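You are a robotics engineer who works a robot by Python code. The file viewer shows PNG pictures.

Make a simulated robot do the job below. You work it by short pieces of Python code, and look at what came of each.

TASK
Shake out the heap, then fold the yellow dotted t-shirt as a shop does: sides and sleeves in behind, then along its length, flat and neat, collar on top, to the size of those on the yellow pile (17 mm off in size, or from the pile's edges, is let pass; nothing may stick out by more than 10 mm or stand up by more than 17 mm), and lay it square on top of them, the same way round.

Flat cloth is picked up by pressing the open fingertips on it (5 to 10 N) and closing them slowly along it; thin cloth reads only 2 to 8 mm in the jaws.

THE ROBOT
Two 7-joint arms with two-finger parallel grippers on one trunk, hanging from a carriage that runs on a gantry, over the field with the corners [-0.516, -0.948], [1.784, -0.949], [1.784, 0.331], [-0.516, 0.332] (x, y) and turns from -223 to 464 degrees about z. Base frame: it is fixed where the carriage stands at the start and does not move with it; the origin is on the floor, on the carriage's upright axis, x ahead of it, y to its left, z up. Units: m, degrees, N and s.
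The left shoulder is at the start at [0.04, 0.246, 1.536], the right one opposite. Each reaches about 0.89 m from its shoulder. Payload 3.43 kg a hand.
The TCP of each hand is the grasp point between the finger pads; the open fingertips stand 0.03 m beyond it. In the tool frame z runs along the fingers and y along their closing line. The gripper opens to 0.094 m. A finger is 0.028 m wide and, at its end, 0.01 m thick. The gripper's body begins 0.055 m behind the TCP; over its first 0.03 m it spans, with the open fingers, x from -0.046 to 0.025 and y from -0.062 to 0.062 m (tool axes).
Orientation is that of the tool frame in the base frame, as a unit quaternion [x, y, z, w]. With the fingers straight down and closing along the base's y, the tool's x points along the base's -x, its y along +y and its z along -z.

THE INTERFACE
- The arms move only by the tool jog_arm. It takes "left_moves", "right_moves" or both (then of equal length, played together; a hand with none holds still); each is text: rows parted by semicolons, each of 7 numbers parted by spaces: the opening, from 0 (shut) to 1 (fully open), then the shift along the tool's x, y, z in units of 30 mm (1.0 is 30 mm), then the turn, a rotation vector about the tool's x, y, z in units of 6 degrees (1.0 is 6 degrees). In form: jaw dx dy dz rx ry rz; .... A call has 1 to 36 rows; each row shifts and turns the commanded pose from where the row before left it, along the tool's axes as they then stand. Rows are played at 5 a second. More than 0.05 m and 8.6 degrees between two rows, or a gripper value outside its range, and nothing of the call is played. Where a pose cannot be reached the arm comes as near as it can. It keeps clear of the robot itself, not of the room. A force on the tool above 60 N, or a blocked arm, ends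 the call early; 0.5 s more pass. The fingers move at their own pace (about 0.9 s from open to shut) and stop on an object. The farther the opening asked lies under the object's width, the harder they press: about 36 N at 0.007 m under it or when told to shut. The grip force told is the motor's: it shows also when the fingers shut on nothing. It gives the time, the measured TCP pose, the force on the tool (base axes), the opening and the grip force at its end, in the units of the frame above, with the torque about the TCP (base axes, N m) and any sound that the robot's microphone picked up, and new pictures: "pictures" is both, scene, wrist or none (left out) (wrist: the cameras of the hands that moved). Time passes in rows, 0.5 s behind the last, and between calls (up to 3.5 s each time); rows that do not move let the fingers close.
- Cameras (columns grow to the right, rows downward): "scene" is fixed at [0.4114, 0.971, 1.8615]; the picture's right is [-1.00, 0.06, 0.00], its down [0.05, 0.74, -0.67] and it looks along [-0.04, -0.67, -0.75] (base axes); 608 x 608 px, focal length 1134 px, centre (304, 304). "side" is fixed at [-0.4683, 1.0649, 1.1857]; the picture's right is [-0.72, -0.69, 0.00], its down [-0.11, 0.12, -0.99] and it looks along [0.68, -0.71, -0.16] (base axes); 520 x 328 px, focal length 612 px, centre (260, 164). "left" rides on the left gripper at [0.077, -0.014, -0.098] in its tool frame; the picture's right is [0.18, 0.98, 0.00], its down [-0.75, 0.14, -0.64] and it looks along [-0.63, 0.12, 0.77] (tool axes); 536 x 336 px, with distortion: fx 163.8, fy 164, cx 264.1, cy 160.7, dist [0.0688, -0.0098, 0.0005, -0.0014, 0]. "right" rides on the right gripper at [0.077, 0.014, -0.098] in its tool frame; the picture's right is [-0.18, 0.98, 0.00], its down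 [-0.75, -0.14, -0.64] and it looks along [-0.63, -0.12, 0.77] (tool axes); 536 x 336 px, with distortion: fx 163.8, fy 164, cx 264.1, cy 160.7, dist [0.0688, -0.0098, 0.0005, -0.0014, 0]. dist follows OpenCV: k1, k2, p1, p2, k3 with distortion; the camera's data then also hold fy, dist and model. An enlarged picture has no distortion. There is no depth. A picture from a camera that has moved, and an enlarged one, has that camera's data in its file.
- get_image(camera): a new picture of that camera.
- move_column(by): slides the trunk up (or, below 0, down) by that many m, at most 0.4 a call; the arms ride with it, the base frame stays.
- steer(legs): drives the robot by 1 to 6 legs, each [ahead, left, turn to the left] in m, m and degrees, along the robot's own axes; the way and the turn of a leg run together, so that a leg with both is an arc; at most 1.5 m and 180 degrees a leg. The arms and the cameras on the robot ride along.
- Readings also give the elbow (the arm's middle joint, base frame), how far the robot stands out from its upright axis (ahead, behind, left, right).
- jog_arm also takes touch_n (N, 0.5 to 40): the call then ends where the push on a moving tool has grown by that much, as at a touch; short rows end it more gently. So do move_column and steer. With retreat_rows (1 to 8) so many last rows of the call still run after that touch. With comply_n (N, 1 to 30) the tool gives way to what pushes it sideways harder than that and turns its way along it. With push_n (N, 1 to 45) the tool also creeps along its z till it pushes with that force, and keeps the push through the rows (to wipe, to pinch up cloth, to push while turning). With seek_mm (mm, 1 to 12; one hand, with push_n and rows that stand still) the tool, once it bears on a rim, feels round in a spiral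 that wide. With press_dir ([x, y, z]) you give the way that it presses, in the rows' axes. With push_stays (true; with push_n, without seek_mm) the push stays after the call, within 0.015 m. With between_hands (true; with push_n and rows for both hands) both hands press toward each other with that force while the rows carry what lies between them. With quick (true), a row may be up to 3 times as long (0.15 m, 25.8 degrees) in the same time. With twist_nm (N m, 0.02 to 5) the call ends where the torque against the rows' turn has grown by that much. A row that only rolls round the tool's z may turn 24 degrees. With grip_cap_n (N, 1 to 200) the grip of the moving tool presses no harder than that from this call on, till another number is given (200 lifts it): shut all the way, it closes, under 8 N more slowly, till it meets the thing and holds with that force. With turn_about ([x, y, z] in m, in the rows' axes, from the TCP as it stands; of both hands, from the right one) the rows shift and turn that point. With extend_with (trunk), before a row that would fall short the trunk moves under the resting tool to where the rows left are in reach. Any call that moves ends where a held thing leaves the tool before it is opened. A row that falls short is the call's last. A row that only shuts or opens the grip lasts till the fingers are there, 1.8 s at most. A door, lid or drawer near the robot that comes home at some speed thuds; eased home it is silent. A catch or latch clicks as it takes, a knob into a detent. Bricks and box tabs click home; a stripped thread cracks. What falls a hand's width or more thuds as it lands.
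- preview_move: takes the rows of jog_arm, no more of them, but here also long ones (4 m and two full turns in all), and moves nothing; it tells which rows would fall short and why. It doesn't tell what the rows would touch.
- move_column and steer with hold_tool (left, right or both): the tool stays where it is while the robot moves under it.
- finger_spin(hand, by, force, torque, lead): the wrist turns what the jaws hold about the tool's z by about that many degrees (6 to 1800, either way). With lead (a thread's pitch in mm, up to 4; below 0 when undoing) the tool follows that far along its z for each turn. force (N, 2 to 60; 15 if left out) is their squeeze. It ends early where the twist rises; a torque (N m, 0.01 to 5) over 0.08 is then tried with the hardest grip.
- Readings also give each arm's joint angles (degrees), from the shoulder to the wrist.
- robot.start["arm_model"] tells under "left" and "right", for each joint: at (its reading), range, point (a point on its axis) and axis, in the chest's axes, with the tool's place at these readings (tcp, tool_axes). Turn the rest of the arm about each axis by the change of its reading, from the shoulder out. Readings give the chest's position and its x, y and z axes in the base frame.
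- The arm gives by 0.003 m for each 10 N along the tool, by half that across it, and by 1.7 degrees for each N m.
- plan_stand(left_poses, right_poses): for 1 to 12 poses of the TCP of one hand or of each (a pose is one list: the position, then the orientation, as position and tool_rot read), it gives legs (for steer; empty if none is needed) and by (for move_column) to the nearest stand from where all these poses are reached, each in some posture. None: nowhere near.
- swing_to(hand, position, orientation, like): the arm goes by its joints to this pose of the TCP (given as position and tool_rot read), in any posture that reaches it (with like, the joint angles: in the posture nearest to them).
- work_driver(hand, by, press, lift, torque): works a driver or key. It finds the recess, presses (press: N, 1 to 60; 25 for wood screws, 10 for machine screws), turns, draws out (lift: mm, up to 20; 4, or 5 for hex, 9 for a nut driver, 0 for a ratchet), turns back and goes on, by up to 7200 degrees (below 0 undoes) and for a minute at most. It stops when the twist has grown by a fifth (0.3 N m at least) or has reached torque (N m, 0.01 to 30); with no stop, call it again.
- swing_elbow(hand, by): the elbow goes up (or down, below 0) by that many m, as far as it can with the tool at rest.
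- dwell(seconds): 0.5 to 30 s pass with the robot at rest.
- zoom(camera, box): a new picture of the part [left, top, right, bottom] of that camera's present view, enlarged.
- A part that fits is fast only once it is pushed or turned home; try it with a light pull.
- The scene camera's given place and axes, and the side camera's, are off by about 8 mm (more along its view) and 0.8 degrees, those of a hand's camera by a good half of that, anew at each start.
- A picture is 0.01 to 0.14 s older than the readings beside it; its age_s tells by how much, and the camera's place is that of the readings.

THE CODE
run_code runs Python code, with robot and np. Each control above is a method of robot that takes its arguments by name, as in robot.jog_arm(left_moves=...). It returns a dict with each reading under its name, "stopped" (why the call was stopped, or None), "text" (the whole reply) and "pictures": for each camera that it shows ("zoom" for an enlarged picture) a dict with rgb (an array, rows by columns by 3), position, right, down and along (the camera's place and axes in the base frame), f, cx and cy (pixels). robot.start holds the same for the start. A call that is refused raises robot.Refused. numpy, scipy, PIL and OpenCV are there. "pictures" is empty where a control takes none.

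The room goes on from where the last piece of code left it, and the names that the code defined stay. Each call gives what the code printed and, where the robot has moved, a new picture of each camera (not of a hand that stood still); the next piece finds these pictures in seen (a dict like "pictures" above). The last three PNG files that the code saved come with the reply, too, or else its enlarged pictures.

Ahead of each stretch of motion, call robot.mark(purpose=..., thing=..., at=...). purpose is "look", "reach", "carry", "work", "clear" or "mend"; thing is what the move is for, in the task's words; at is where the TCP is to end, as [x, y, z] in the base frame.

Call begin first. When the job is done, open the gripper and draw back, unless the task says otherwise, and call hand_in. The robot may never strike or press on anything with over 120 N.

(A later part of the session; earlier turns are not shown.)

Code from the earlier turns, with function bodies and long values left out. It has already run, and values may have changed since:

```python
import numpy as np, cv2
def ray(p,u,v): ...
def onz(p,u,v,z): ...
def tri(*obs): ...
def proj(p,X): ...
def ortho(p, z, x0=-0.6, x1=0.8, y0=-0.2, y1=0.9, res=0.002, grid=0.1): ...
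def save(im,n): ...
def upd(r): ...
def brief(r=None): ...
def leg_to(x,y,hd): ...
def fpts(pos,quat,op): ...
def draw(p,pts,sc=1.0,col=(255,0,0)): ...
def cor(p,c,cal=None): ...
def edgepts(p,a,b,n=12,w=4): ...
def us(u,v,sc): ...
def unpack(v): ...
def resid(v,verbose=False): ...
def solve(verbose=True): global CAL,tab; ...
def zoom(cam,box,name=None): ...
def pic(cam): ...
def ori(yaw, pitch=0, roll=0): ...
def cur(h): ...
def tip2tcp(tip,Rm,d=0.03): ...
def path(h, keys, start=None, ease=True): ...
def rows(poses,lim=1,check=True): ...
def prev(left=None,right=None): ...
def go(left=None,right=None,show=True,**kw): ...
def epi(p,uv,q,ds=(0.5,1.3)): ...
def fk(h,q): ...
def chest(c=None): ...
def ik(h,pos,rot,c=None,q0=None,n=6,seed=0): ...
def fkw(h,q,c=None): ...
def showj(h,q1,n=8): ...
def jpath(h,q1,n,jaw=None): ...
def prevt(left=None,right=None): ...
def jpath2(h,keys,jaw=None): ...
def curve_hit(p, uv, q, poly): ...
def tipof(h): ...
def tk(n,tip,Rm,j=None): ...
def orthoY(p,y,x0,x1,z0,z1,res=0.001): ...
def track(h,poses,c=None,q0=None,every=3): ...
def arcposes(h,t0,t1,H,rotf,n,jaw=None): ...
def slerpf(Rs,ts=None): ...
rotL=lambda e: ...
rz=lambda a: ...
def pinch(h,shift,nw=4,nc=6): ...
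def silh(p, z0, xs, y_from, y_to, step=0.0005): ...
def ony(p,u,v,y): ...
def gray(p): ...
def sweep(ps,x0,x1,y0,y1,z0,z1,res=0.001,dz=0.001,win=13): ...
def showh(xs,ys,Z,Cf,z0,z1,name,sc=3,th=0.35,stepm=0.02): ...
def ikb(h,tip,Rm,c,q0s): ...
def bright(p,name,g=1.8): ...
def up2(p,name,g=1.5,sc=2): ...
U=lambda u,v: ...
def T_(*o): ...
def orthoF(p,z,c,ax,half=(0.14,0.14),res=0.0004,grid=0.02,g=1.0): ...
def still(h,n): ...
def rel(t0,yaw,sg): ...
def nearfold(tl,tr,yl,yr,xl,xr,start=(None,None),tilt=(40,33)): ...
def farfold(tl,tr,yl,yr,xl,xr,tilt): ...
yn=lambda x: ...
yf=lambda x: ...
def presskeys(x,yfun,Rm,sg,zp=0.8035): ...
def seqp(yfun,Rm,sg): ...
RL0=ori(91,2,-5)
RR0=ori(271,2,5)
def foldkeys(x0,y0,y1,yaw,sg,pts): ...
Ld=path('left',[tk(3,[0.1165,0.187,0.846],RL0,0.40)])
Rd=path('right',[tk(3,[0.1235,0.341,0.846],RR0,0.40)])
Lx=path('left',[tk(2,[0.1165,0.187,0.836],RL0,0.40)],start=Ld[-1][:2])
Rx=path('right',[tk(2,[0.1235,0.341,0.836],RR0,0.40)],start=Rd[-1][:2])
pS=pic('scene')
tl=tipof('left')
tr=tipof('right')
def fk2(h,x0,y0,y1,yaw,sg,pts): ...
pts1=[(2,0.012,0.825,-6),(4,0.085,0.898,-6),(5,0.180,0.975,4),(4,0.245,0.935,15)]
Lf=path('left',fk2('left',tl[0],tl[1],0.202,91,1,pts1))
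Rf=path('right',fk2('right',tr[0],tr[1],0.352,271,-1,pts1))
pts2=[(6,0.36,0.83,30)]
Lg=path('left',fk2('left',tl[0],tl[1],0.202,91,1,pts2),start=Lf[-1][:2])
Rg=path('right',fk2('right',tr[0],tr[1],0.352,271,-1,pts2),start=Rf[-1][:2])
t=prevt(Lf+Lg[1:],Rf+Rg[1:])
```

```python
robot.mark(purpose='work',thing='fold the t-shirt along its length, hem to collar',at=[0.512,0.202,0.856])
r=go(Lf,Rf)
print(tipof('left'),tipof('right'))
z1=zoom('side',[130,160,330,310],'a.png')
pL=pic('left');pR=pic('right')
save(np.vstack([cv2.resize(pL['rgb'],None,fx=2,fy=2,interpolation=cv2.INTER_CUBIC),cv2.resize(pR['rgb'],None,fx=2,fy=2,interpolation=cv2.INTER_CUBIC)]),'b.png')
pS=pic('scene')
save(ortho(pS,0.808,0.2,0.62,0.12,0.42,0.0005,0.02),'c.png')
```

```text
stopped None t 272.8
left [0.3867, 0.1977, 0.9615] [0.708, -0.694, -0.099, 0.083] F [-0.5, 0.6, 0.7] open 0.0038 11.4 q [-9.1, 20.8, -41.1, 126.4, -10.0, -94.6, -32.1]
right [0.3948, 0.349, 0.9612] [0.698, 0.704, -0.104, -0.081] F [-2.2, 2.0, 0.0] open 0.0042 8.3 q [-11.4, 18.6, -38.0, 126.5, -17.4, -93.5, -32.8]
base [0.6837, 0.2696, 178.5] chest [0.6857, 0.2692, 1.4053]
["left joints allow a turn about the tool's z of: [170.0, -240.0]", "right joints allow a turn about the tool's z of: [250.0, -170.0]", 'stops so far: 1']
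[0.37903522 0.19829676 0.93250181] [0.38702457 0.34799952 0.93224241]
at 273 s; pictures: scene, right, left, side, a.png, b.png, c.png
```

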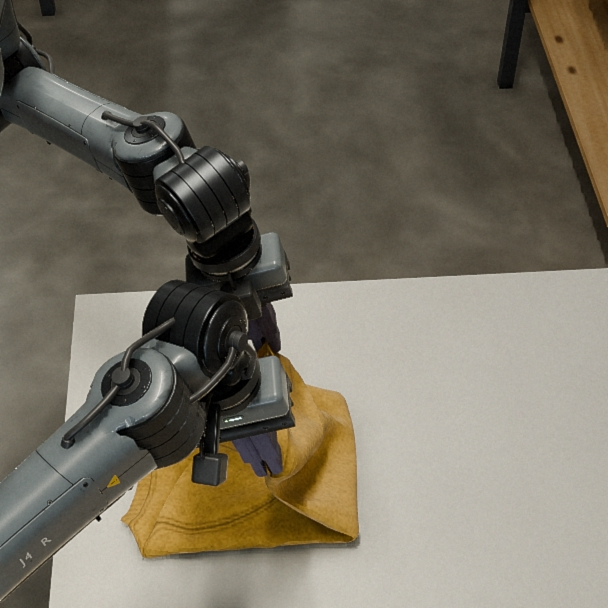

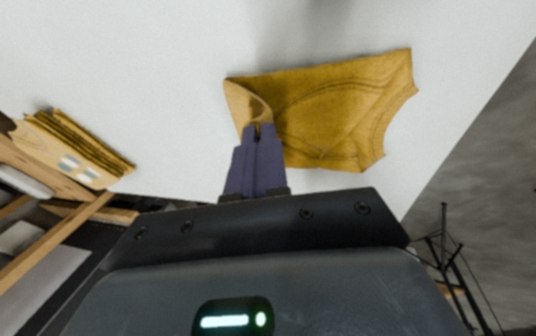

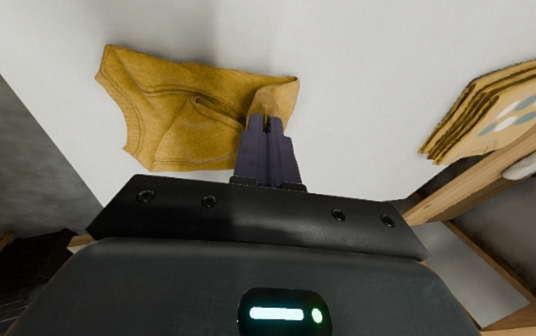

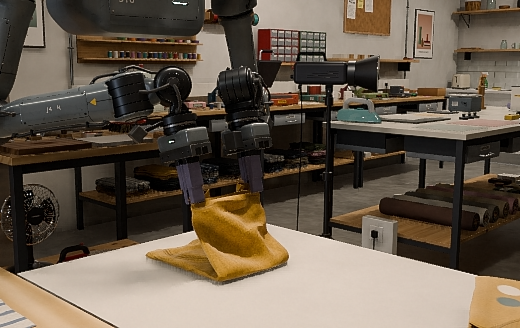

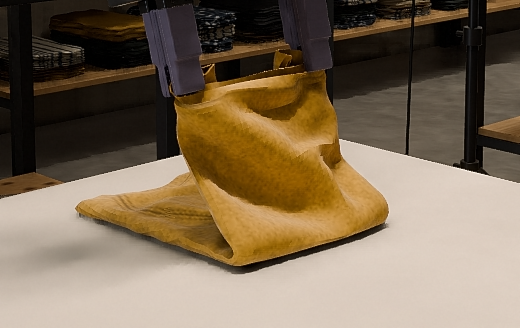

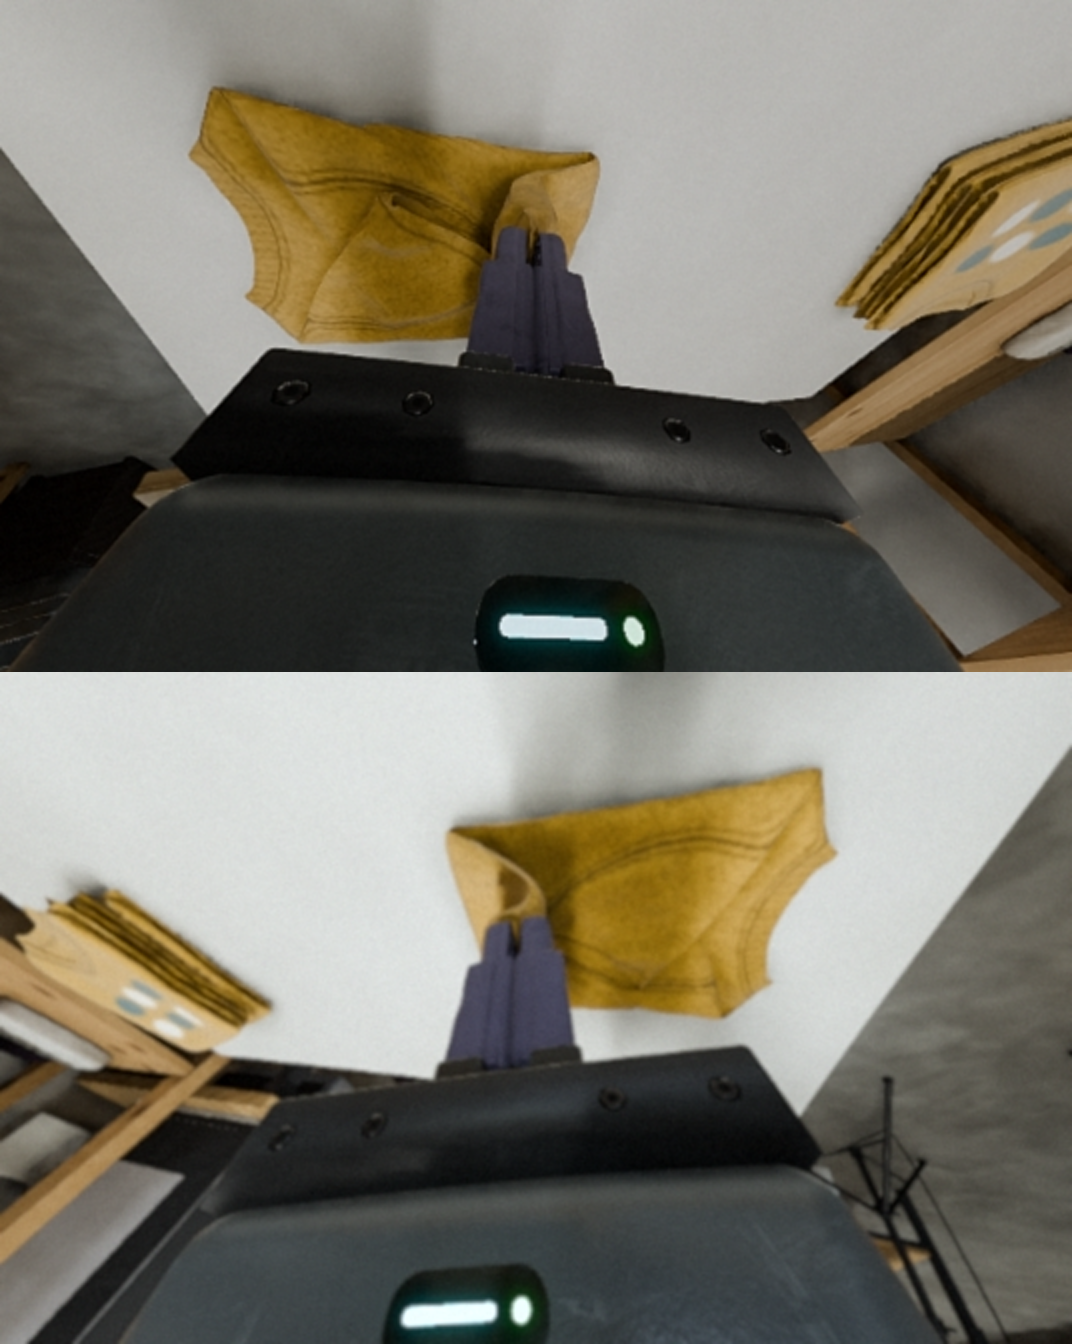

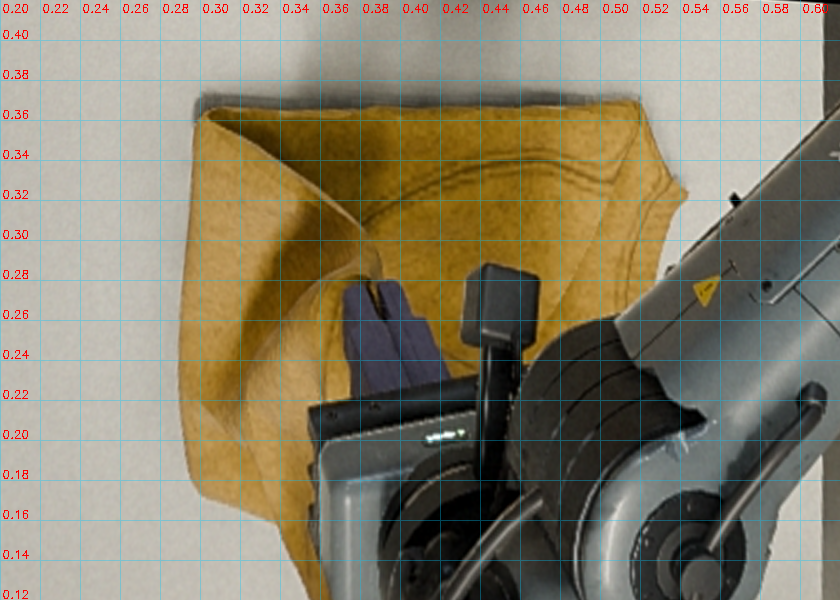

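```python
for nm,p,uv in[('near sh',pL,U(217,88)),('near collar',pL,U(190,155)),('near fold',pL,U(598,157)),('far sh',pR,U(821,769-672)),('far collar',pR,U(836,851-672)),('far fold',pR,U(446,832-672))]:
    print(nm,onz(p,*uv,0.808).round(4))
Lf=path('left',[tk(5,[0.417,0.200,0.958],ori(91,2,19),0)]);Rf=path('right',[tk(5,[0.425,0.353,0.958],ori(271,2,-19),0)])
r=go(Lf,Rf)
print(tipof('left'),tipof('right'))
z1=zoom('side',[130,160,330,310],'a.png')
pL=pic('left');pR=pic('right')
save(np.vstack([cv2.resize(pL['rgb'],None,fx=2,fy=2,interpolation=cv2.INTER_CUBIC),cv2.resize(pR['rgb'],None,fx=2,fy=2,interpolation=cv2.INTER_CUBIC)]),'b.png')
pS=pic('scene')
save(ortho(pS,0.808,0.2,0.62,0.12,0.42,0.0005,0.02),'c.png')
```

```text
near sh [0.511  0.1843 0.808 ]
near collar [0.5339 0.2188 0.808 ]
near fold [0.2929 0.1856 0.808 ]
far sh [0.5209 0.3698 0.808 ]
far collar [0.5425 0.3264 0.808 ]
far fold [0.2973 0.3656 0.808 ]
stopped None t 274.8
left [0.4261, 0.1982, 0.9862] [0.706, -0.689, -0.129, 0.104] F [-1.7, 0.8, -0.8] open 0.0038 11.5 q [-4.5, 30.8, -52.7, 134.3, -12.9, -95.4, -15.6]
right [0.4343, 0.3542, 0.9863] [0.691, 0.704, -0.128, -0.103] F [-2.2, 0.7, -0.6] open 0.0042 8.8 q [-9.0, 29.1, -47.3, 135.0, -19.5, -94.0, -19.0]
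base [0.6837, 0.2695, 178.5] chest [0.6857, 0.2692, 1.4053]
["left joints allow a turn about the tool's z of: [170.0, -210.0]", "right joints allow a turn about the tool's z of: [210.0, -170.0]", 'stops so far: 1']
[0.41634219 0.19912685 0.95784641] [0.42464327 0.35306376 0.95791943]
at 276 s; pictures: scene, right, left, side, a.png, b.png, c.png
```

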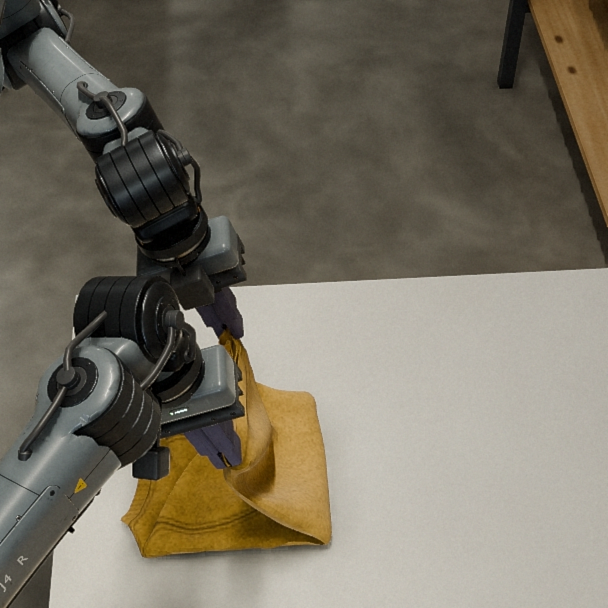

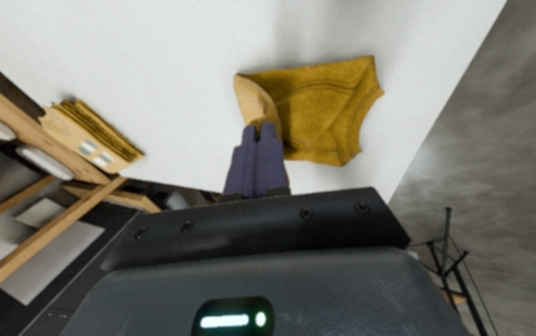

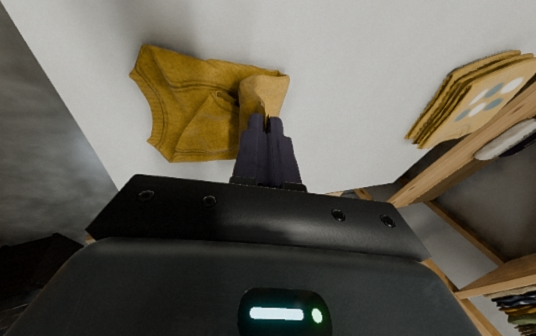

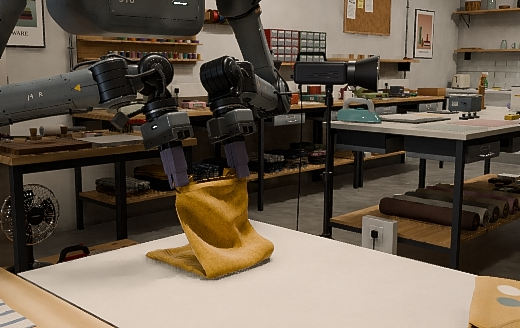

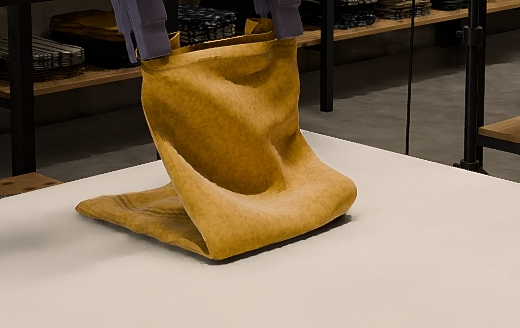

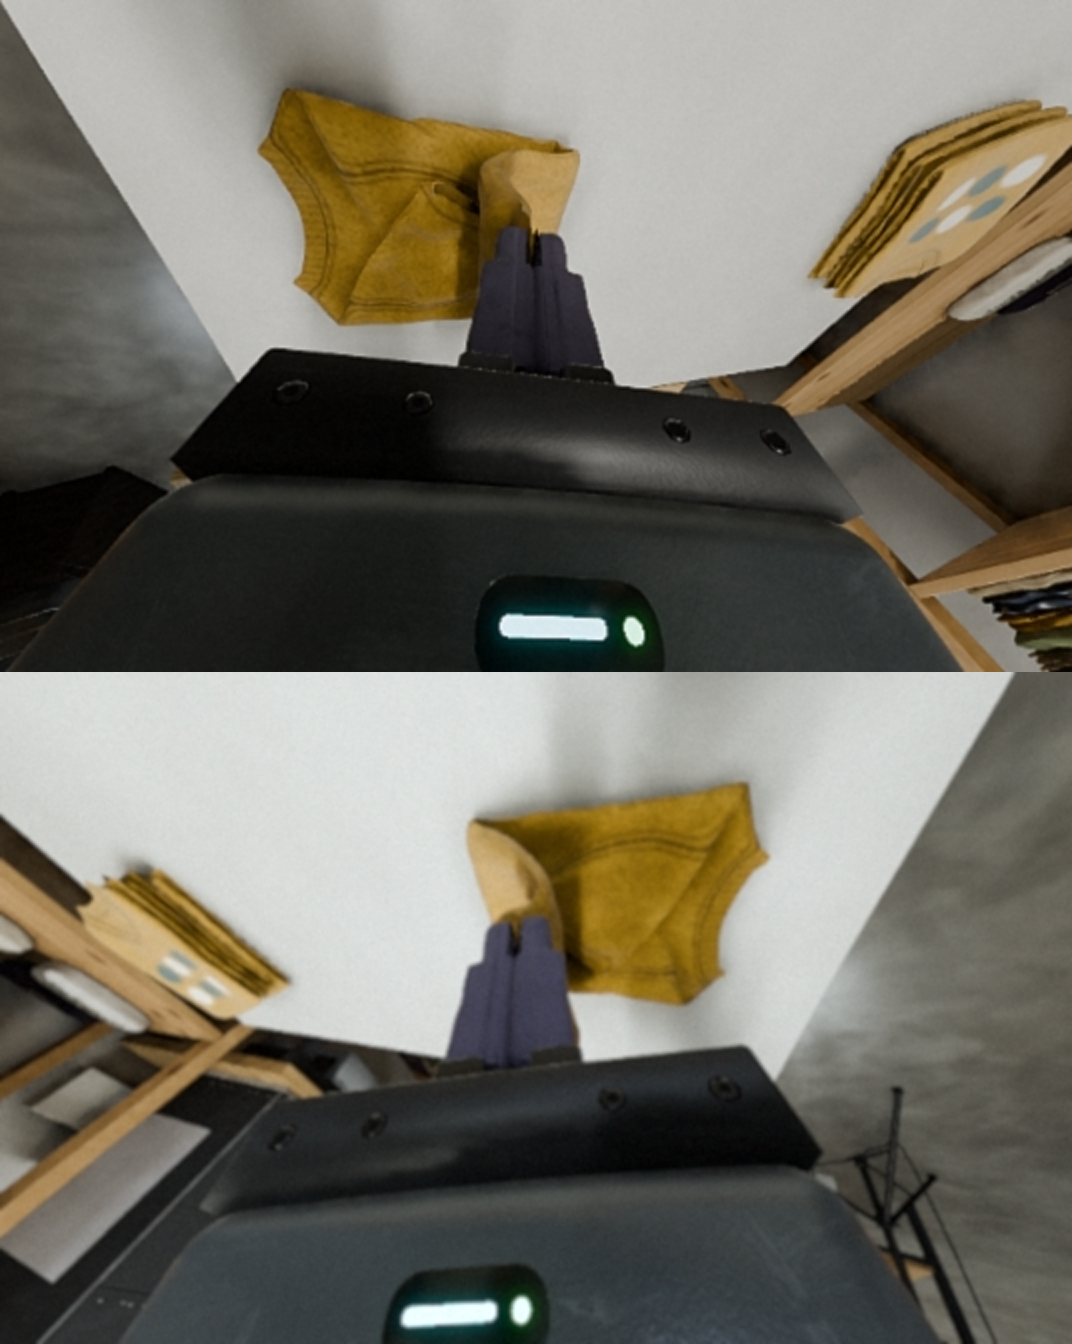

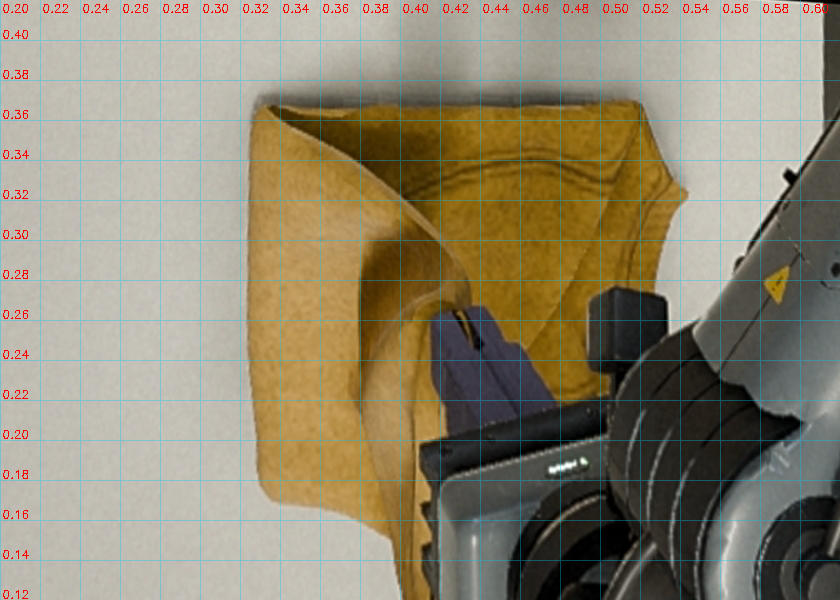

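```python
kL=[tk(4,[0.459,0.201,0.919],ori(91,2,24),0),tk(3,[0.485,0.202,0.871],ori(91,2,28),0),tk(4,[0.496,0.202,0.826],ori(91,2,30),0)]
kR=[tk(4,[0.467,0.354,0.919],ori(271,2,-24),0),tk(3,[0.493,0.355,0.871],ori(271,2,-28),0),tk(4,[0.505,0.355,0.826],ori(271,2,-30),0)]
Lf=path('left',kL);Rf=path('right',kR)
t=prevt(Lf,Rf);print(t[:300])
def views(tag=''):
    global pL,pR,pS
    pL=pic('left');pR=pic('right');pS=pic('scene')
    save(np.vstack([cv2.resize(pL['rgb'],None,fx=2,fy=2,interpolation=cv2.INTER_CUBIC),cv2.resize(pR['rgb'],None,fx=2,fy=2,interpolation=cv2.INTER_CUBIC)]),'b.png')
if t.startswith('every'):
    r=go(Lf,Rf)
    print(tipof('left'),tipof('right'))
    z1=zoom('side',[110,190,290,310],'a.png');views()
    save(ortho(pS,0.812,0.28,0.62,0.12,0.42,0.0005,0.02),'c.png')
```

```text
every row is in reach
stopped None t 278.4
left [0.511, 0.2017, 0.852] [0.693, -0.672, -0.193, 0.172] F [0.3, 2.5, 1.4] open 0.0038 11.4 q [45.2, 20.0, -126.3, 114.4, -33.7, -88.8, 70.8]
right [0.5192, 0.3551, 0.8527] [0.682, 0.683, -0.198, -0.168] F [-0.9, 0.9, 0.2] open 0.0042 8.2 q [50.0, 16.9, -132.3, 115.6, -40.4, -86.8, 79.9]
base [0.6837, 0.2695, 178.5] chest [0.6857, 0.2691, 1.4053]
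["left joints allow a turn about the tool's z of: [280.0, -150.0]", "right joints allow a turn about the tool's z of: [130.0, -280.0]", 'stops so far: 1']
[0.49602004 0.20233084 0.82601534] [0.50419881 0.35385933 0.82674956]
at 279 s; pictures: scene, right, left, side, a.png, b.png, c.png
```

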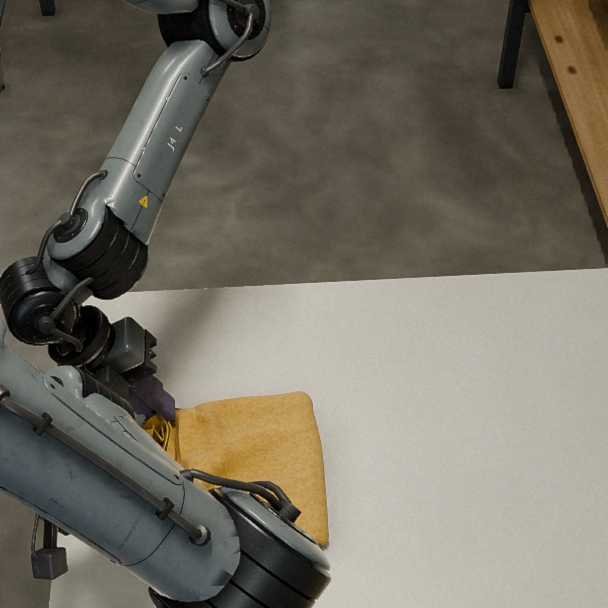

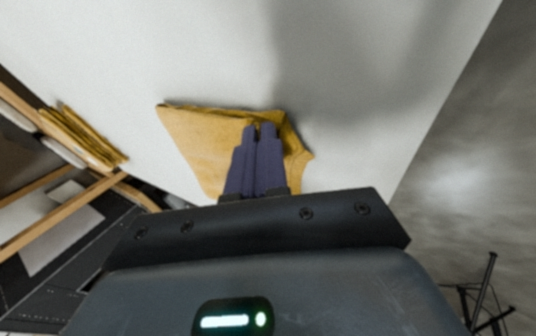

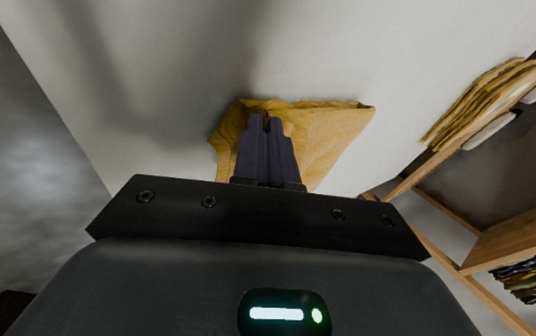

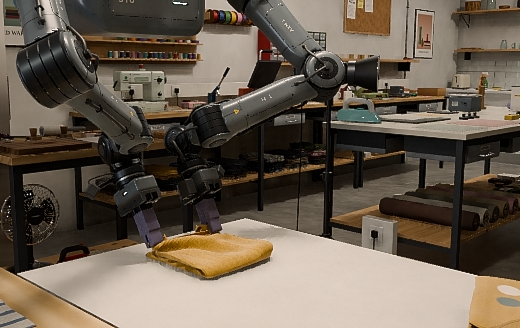

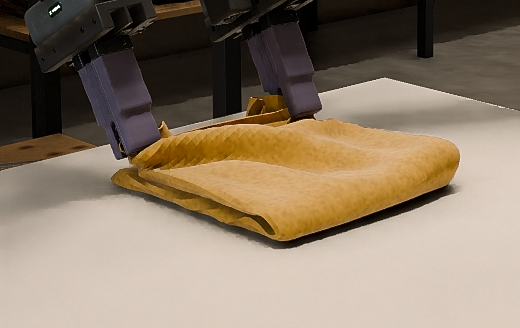

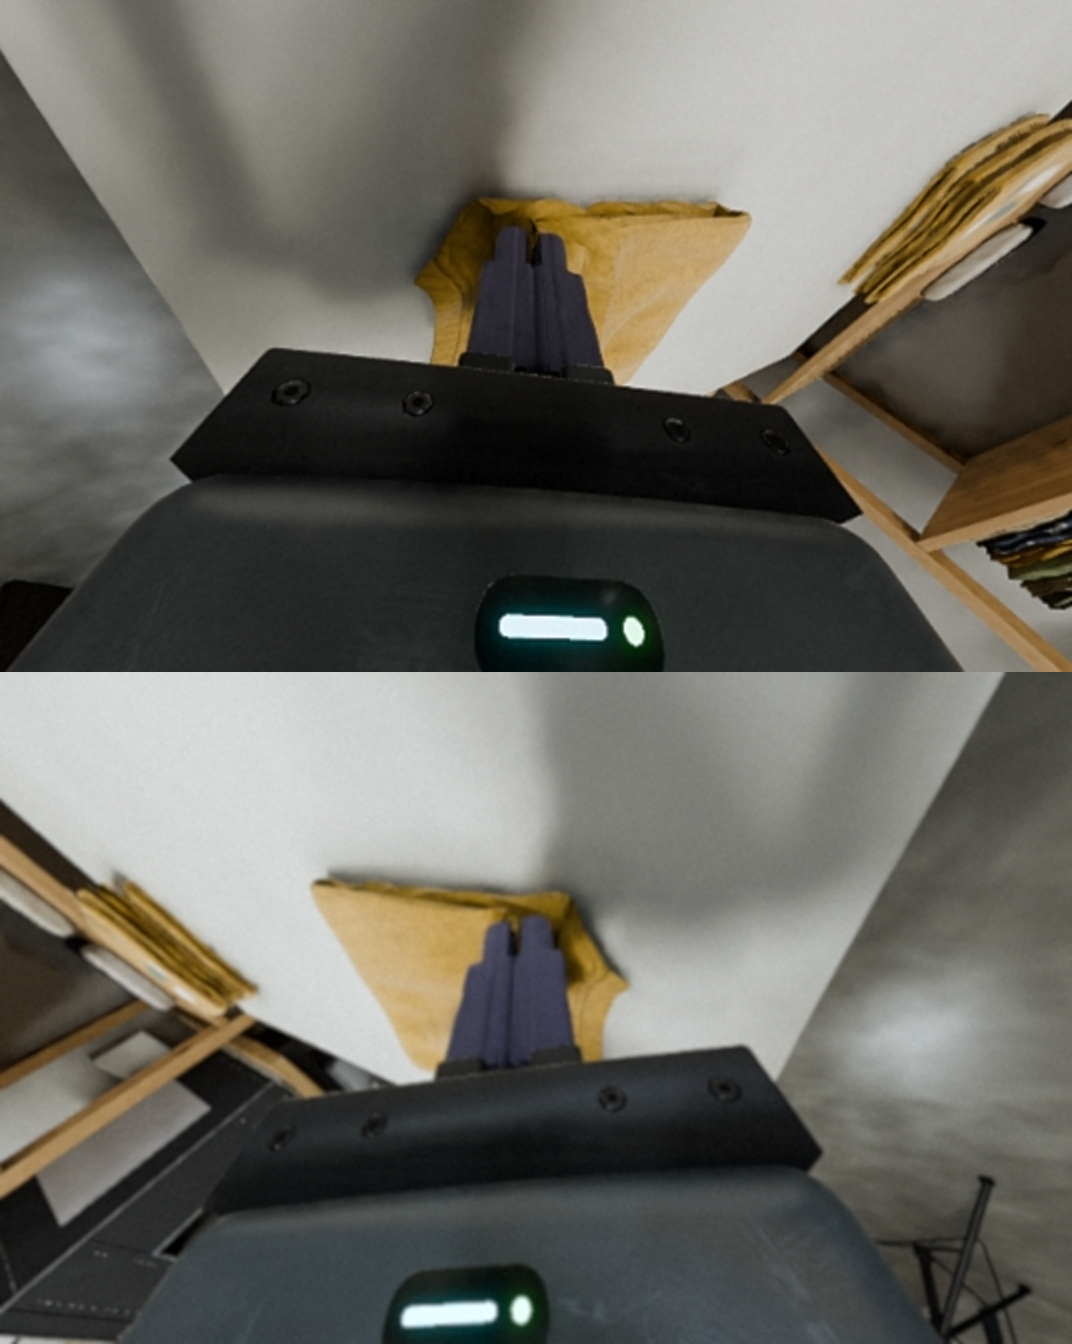

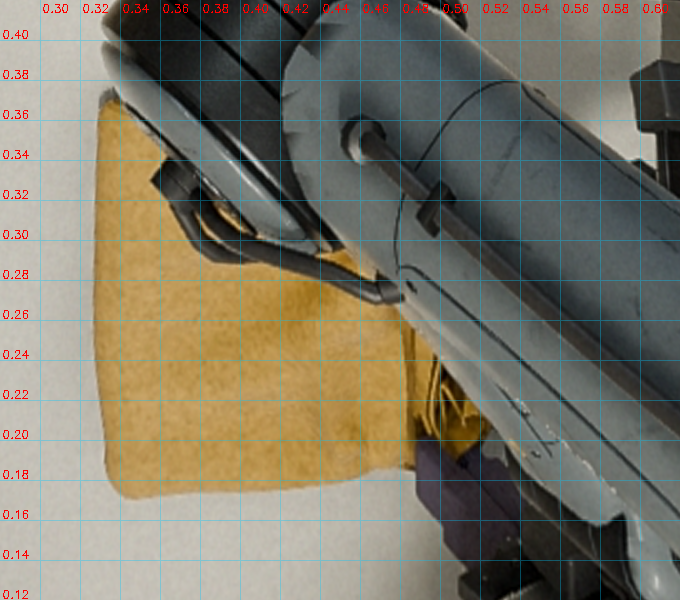

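```python
for nm,p,uv in[('near sh',pL,U(478,198)),('near collar',pL,U(415,281)),('near fold',pL,U(751,214)),('far sh',pR,U(568,893-672)),('far collar',pR,U(628,987-672)),('far fold',pR,U(312,885-672))]:
    print(nm,onz(p,*uv,0.808).round(4), onz(p,*uv,0.825).round(4))
z1=zoom('side',[135,210,235,270],'a.png')
z2=zoom('left',[200,80,390,198],'b.png');z3=zoom('right',[145,85,325,198],'c.png')
```

```text
near sh [0.5119 0.1836 0.808 ] [0.5201 0.1762 0.825 ]
near collar [0.5367 0.2194 0.808 ] [0.5413 0.2068 0.825 ]
near fold [0.2931 0.1985 0.808 ] [0.3329 0.1889 0.825 ]
far sh [0.5207 0.3725 0.808 ] [0.5295 0.3819 0.825 ]
far collar [0.5463 0.3259 0.808 ] [0.5513 0.342  0.825 ]
far fold [0.3202 0.3638 0.808 ] [0.3583 0.3744 0.825 ]
at 279 s; pictures: a.png, b.png, c.png
```

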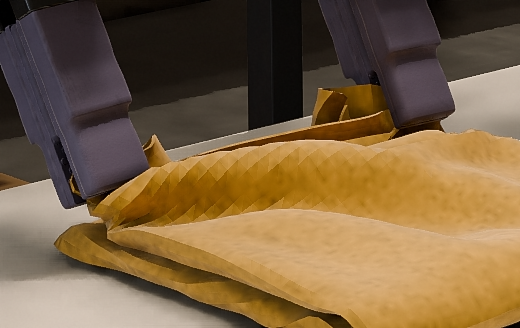

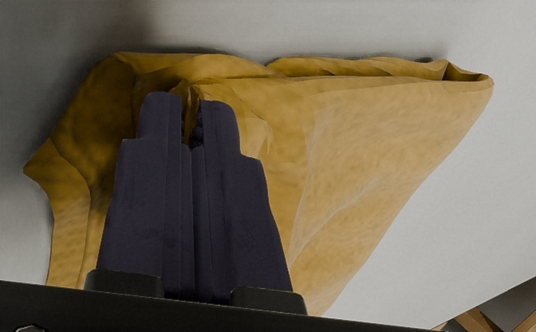

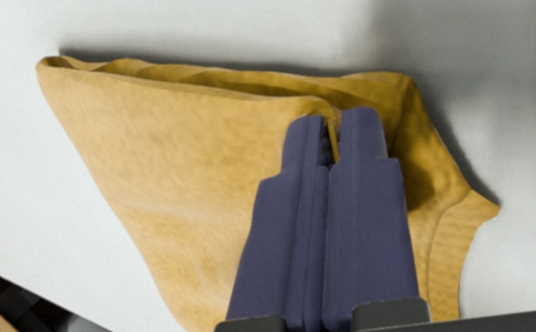

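```python
kL=[tk(2,[0.498,0.202,0.826],ori(91,2,30),0.2),tk(1,[0.500,0.202,0.826],ori(91,2,30),0.2),tk(4,[0.532,0.201,0.823],ori(91,2,26),0.2),tk(4,[0.535,0.201,0.875],ori(91,2,14),0.2)]
kR=[tk(2,[0.507,0.355,0.826],ori(271,2,-30),0.2),tk(1,[0.509,0.355,0.826],ori(271,2,-30),0.2),tk(4,[0.541,0.355,0.823],ori(271,2,-26),0.2),tk(4,[0.544,0.355,0.875],ori(271,2,-14),0.2)]
Lf=path('left',kL);Rf=path('right',kR)
t=prevt(Lf,Rf);print(t[:300])
for h,G in(('left',Lf),('right',Rf)): print(ik(h,G[-1][0],G[-1][1],n=1))
```

```text
every row is in reach
{'q': array([  8.,  36., -79., 127., -43., -89.,  37.]), 'ep': 0.0, 'er': 0.0, 'margin': 17.1, 'elbow': array([ 0.59, -0.15,  1.12])}
{'q': array([  67.,   -7., -139.,  126.,  -77.,  -56.,  140.]), 'ep': 0.0, 'er': 0.0, 'margin': 6.9, 'elbow': array([0.35, 0.47, 1.25])}
at 279 s; pictures: scene, side
```

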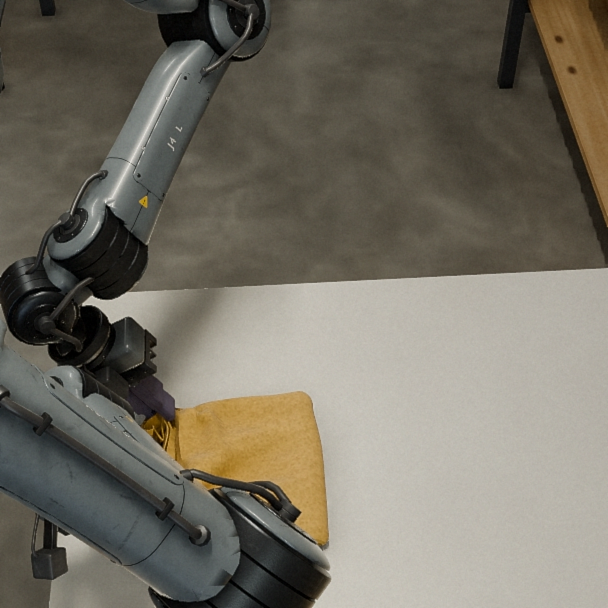

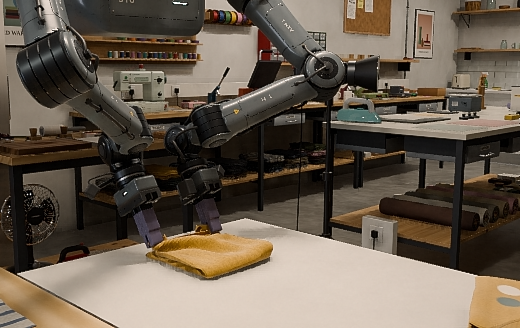

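```python
kL=kL[:3]+[tk(3,[0.532,0.201,0.86],ori(91,2,18),0.2),tk(4,[0.46,0.201,0.895],ori(91,2,4),0.3)]
kR=kR[:3]+[tk(3,[0.541,0.355,0.86],ori(271,2,-18),0.2),tk(4,[0.465,0.355,0.895],ori(271,2,-4),0.3)]
Lf=path('left',kL);Rf=path('right',kR)
t=prevt(Lf,Rf);print(t[:300])
if t.startswith('every'):
    robot.mark(purpose='clear',thing='hem of the folded t-shirt',at=[0.462,0.20,0.925])
    r=go(Lf,Rf)
    print(tipof('left'),tipof('right'))
    z1=zoom('side',[130,205,290,305],'a.png');views()
    save(ortho(pS,0.815,0.28,0.62,0.12,0.42,0.0005,0.02),'c.png')
```

```text
every row is in reach
stopped None t 282.4
left [0.4627, 0.2004, 0.9251] [0.711, -0.702, -0.036, 0.013] F [-0.8, 0.0, -1.2] open 0.029 0.1 q [-22.5, 14.0, -33.2, 125.6, -22.7, -95.5, -29.6]
right [0.4681, 0.3559, 0.9244] [0.7, 0.713, -0.038, -0.014] F [-0.9, 0.1, -0.2] open 0.029 0.0 q [-25.2, 10.4, -27.0, 125.9, -34.8, -95.2, -29.3]
base [0.6837, 0.2695, 178.5] chest [0.6858, 0.2692, 1.4048]
["left joints allow a turn about the tool's z of: [160.0, -240.0]", "right joints allow a turn about the tool's z of: [250.0, -160.0]", 'stops so far: 1']
[0.46061624 0.20136194 0.89518792] [0.4659051  0.35486237 0.8944984 ]
at 282 s; pictures: scene, right, left, side, a.png, b.png, c.png
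```

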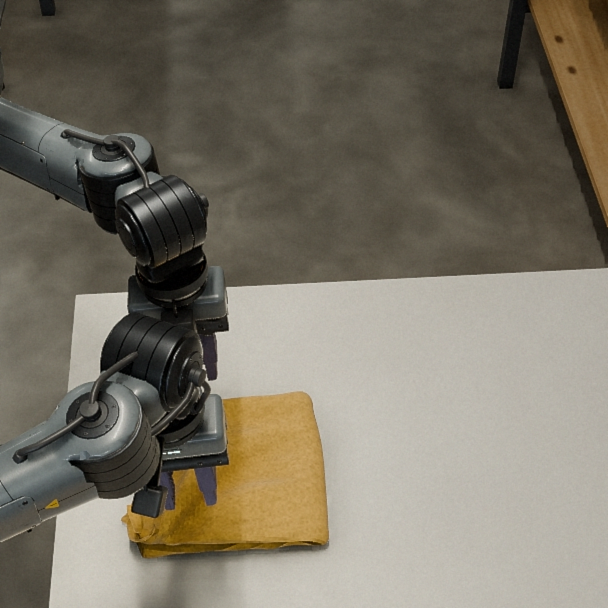

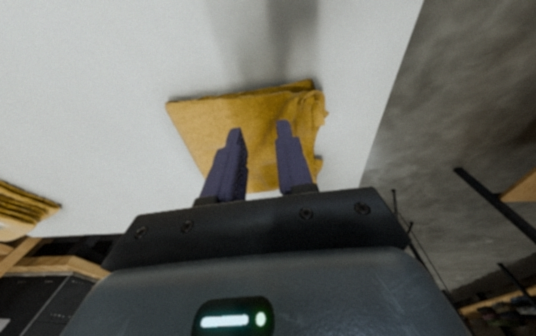

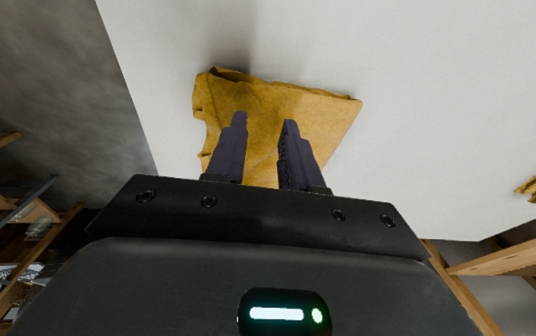

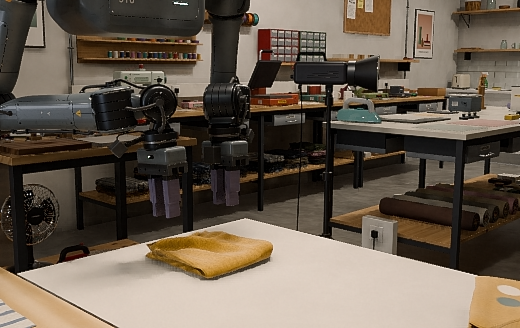

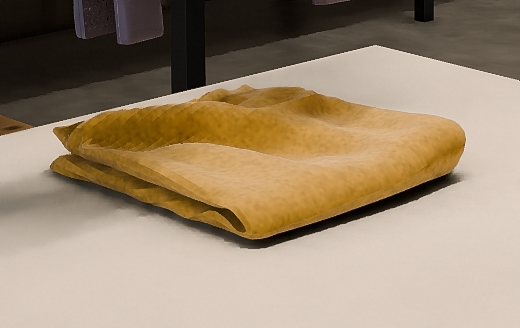

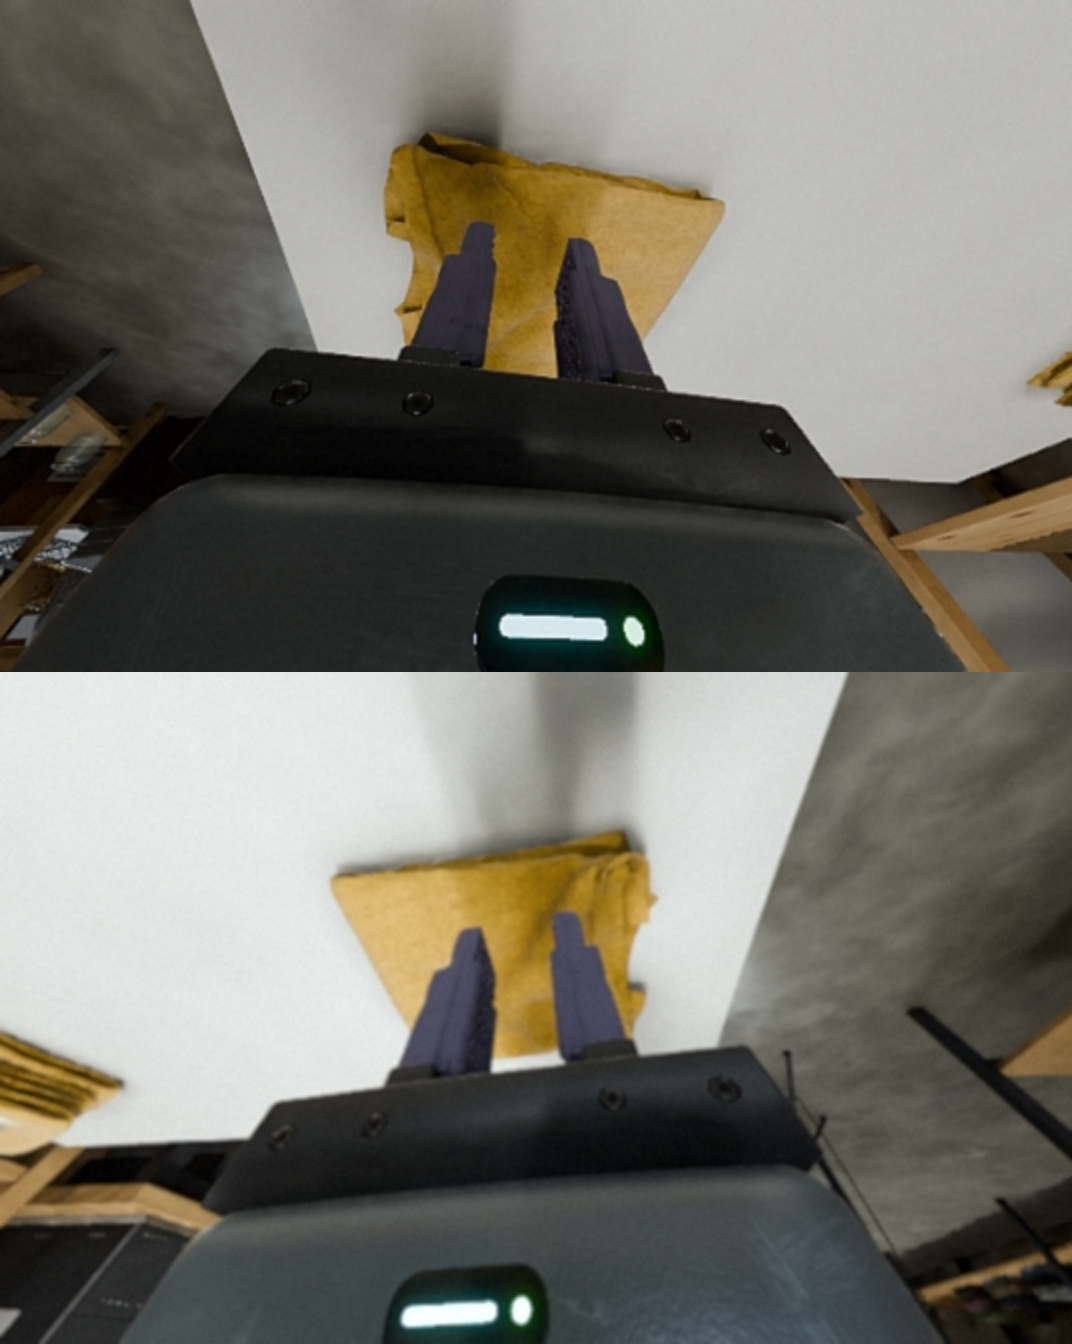

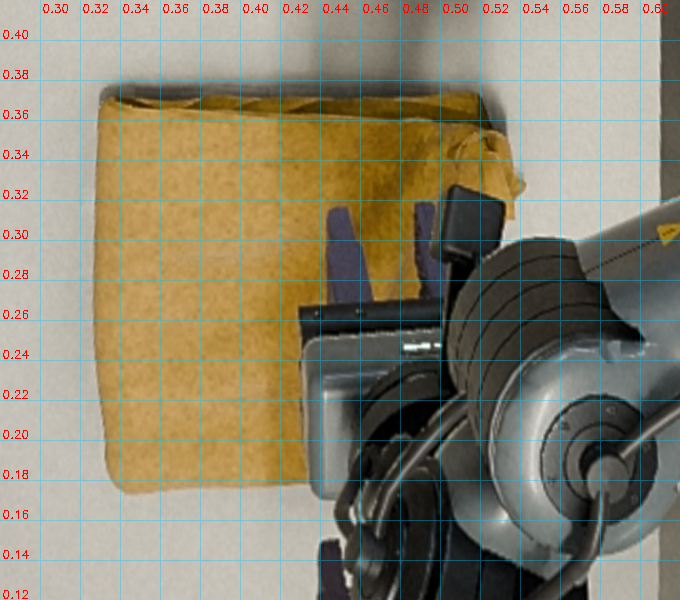

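```python
zL=zoom('left',[175,50,375,175],'a.png');zR=zoom('right',[150,65,350,190],'b.png')
zS=zoom('scene',[110,380,340,570],'c.png')
```

```text
at 282 s; pictures: a.png, b.png, c.png
```

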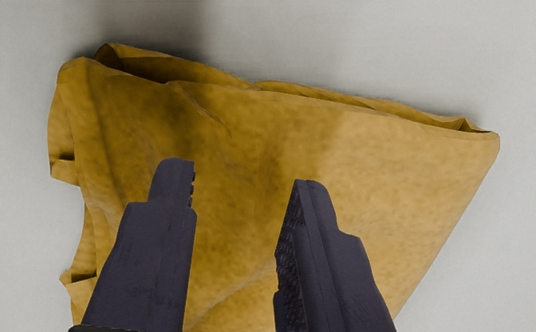

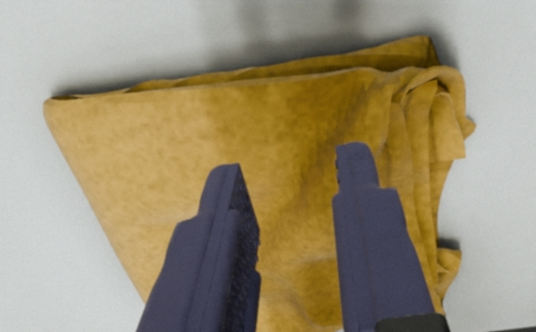

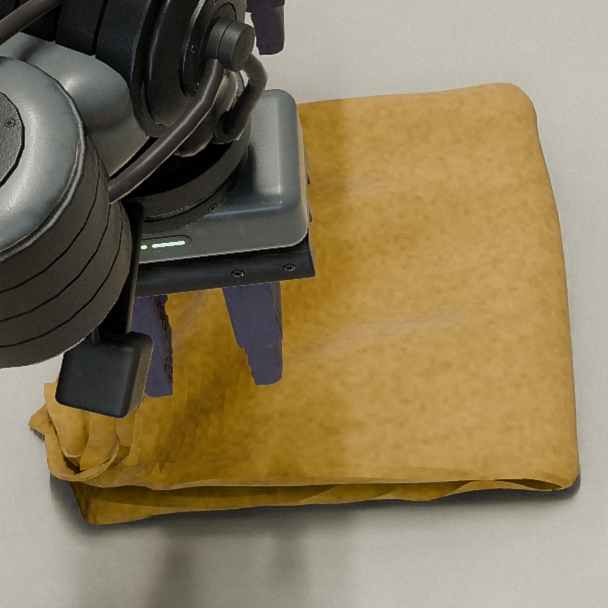

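```python
zR2=zoom('right',[265,72,345,122],'a.png')
zS2=zoom('scene',[112,485,192,565],'b.png')
zSd=zoom('side',[135,215,290,300])
xs,ys,Z,Cf=sweep([zS,zL,zR],0.31,0.56,0.165,0.385,0.8,0.86,win=15)
x2,y2,Z2,C2=sweep([zL,zR],0.31,0.56,0.165,0.385,0.8,0.86,win=15)
x3,y3,Z3,C3=sweep([zS,zR],0.31,0.56,0.165,0.385,0.8,0.86,win=15)
x4,y4,Z4,C4=sweep([zS,zL],0.31,0.56,0.165,0.385,0.8,0.86,win=15)
Zs=np.array([Z2,Z3,Z4]);Cs=np.array([C2,C3,C4]);k=Cs.argmax(0);Zb=np.take_along_axis(Zs,k[None],0)[0];Cb=Cs.max(0)
showh(xs,ys,Zb,Cb,0.8,0.86,'c.png',th=0.55)
```

```text
at 282 s; pictures: a.png, b.png, c.png
```

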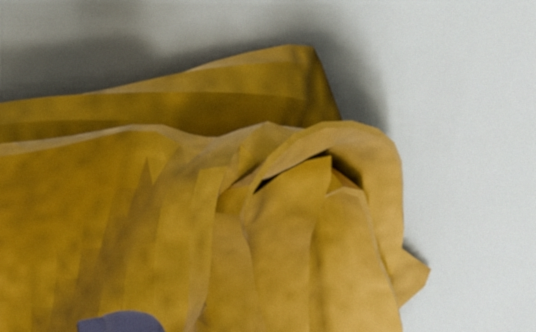

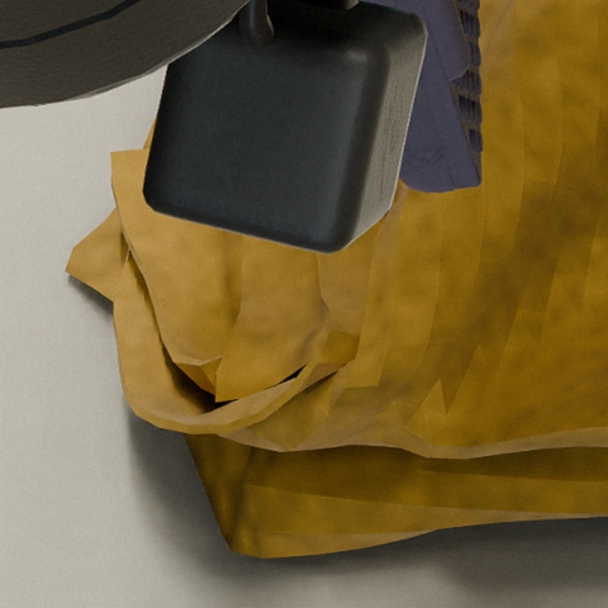

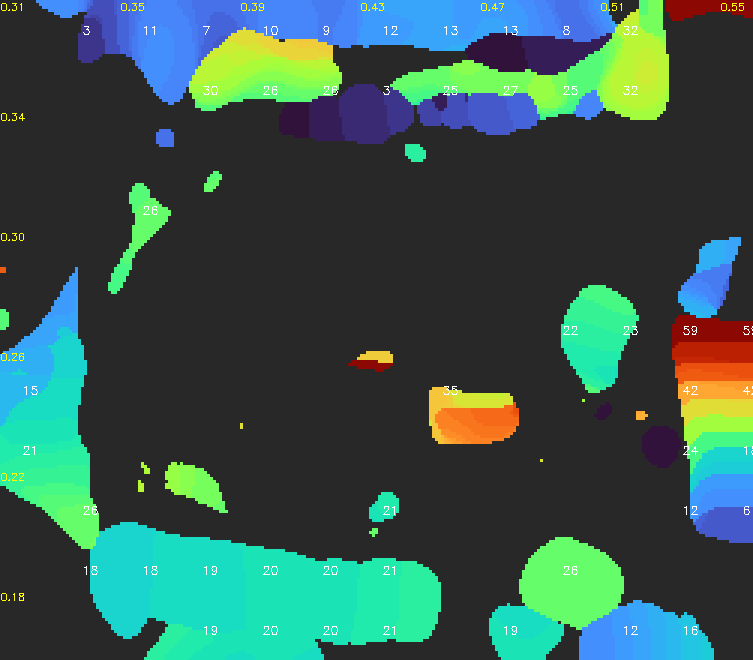

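```python
def gauge(p,quad,zs,name,sc=2):
    im=cv2.resize(p['rgb'],None,fx=sc,fy=sc,interpolation=cv2.INTER_CUBIC).copy()
    cols=[(0,0,255),(0,200,0),(255,0,0),(255,0,255)]
    for z,c in zip(zs,cols):
        uv=(proj(p,np.array([[x,y,z] for x,y in quad]))+0.5)*sc-0.5
        cv2.polylines(im,[np.round(uv).astype(np.int32)],True,c,1)
    save(im,name)
gauge(zSd,[(0.33,0.186),(0.33,0.368),(0.52,0.368),(0.52,0.186)],[0.80,0.819,0.836],'a.png')
# silhouette top: where would it be at various heights
im=zSd['rgb'].astype(float);m=(im[...,0]-im[...,2])/(im[...,0]+8)>0.5
for u in range(60,480,30):
    vs=np.where(m[30:,u]&(im[30:,u,0]>90))[0]
    if len(vs):
        v=vs[0]+30;print(u,v,[onz(zSd,u,v,z)[:2].round(3).tolist() for z in(0.82,0.83,0.84,0.85)])
```

```text
60 116 [[0.538, 0.336], [0.51, 0.356], [0.483, 0.376], [0.455, 0.396]]
90 102 [[0.55, 0.304], [0.522, 0.325], [0.494, 0.346], [0.466, 0.367]]
120 99 [[0.542, 0.286], [0.514, 0.308], [0.486, 0.329], [0.459, 0.351]]
150 96 [[0.534, 0.269], [0.506, 0.291], [0.479, 0.313], [0.451, 0.334]]
180 90 [[0.531, 0.246], [0.504, 0.269], [0.476, 0.291], [0.449, 0.314]]
210 79 [[0.538, 0.215], [0.51, 0.239], [0.482, 0.262], [0.455, 0.285]]
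240 77 [[0.527, 0.198], [0.5, 0.222], [0.473, 0.246], [0.445, 0.27]]
270 77 [[0.514, 0.184], [0.487, 0.208], [0.46, 0.232], [0.433, 0.257]]
300 81 [[0.492, 0.177], [0.466, 0.201], [0.44, 0.226], [0.413, 0.25]]
330 88 [[0.466, 0.174], [0.441, 0.199], [0.415, 0.223], [0.389, 0.248]]
360 97 [[0.437, 0.175], [0.413, 0.2], [0.388, 0.224], [0.363, 0.249]]
390 142 [[0.356, 0.23], [0.334, 0.253], [0.311, 0.276], [0.288, 0.299]]
420 126 [[0.366, 0.194], [0.343, 0.218], [0.32, 0.242], [0.298, 0.266]]
450 117 [[0.366, 0.167], [0.343, 0.192], [0.321, 0.217], [0.298, 0.241]]
at 282 s; pictures: a.png
```

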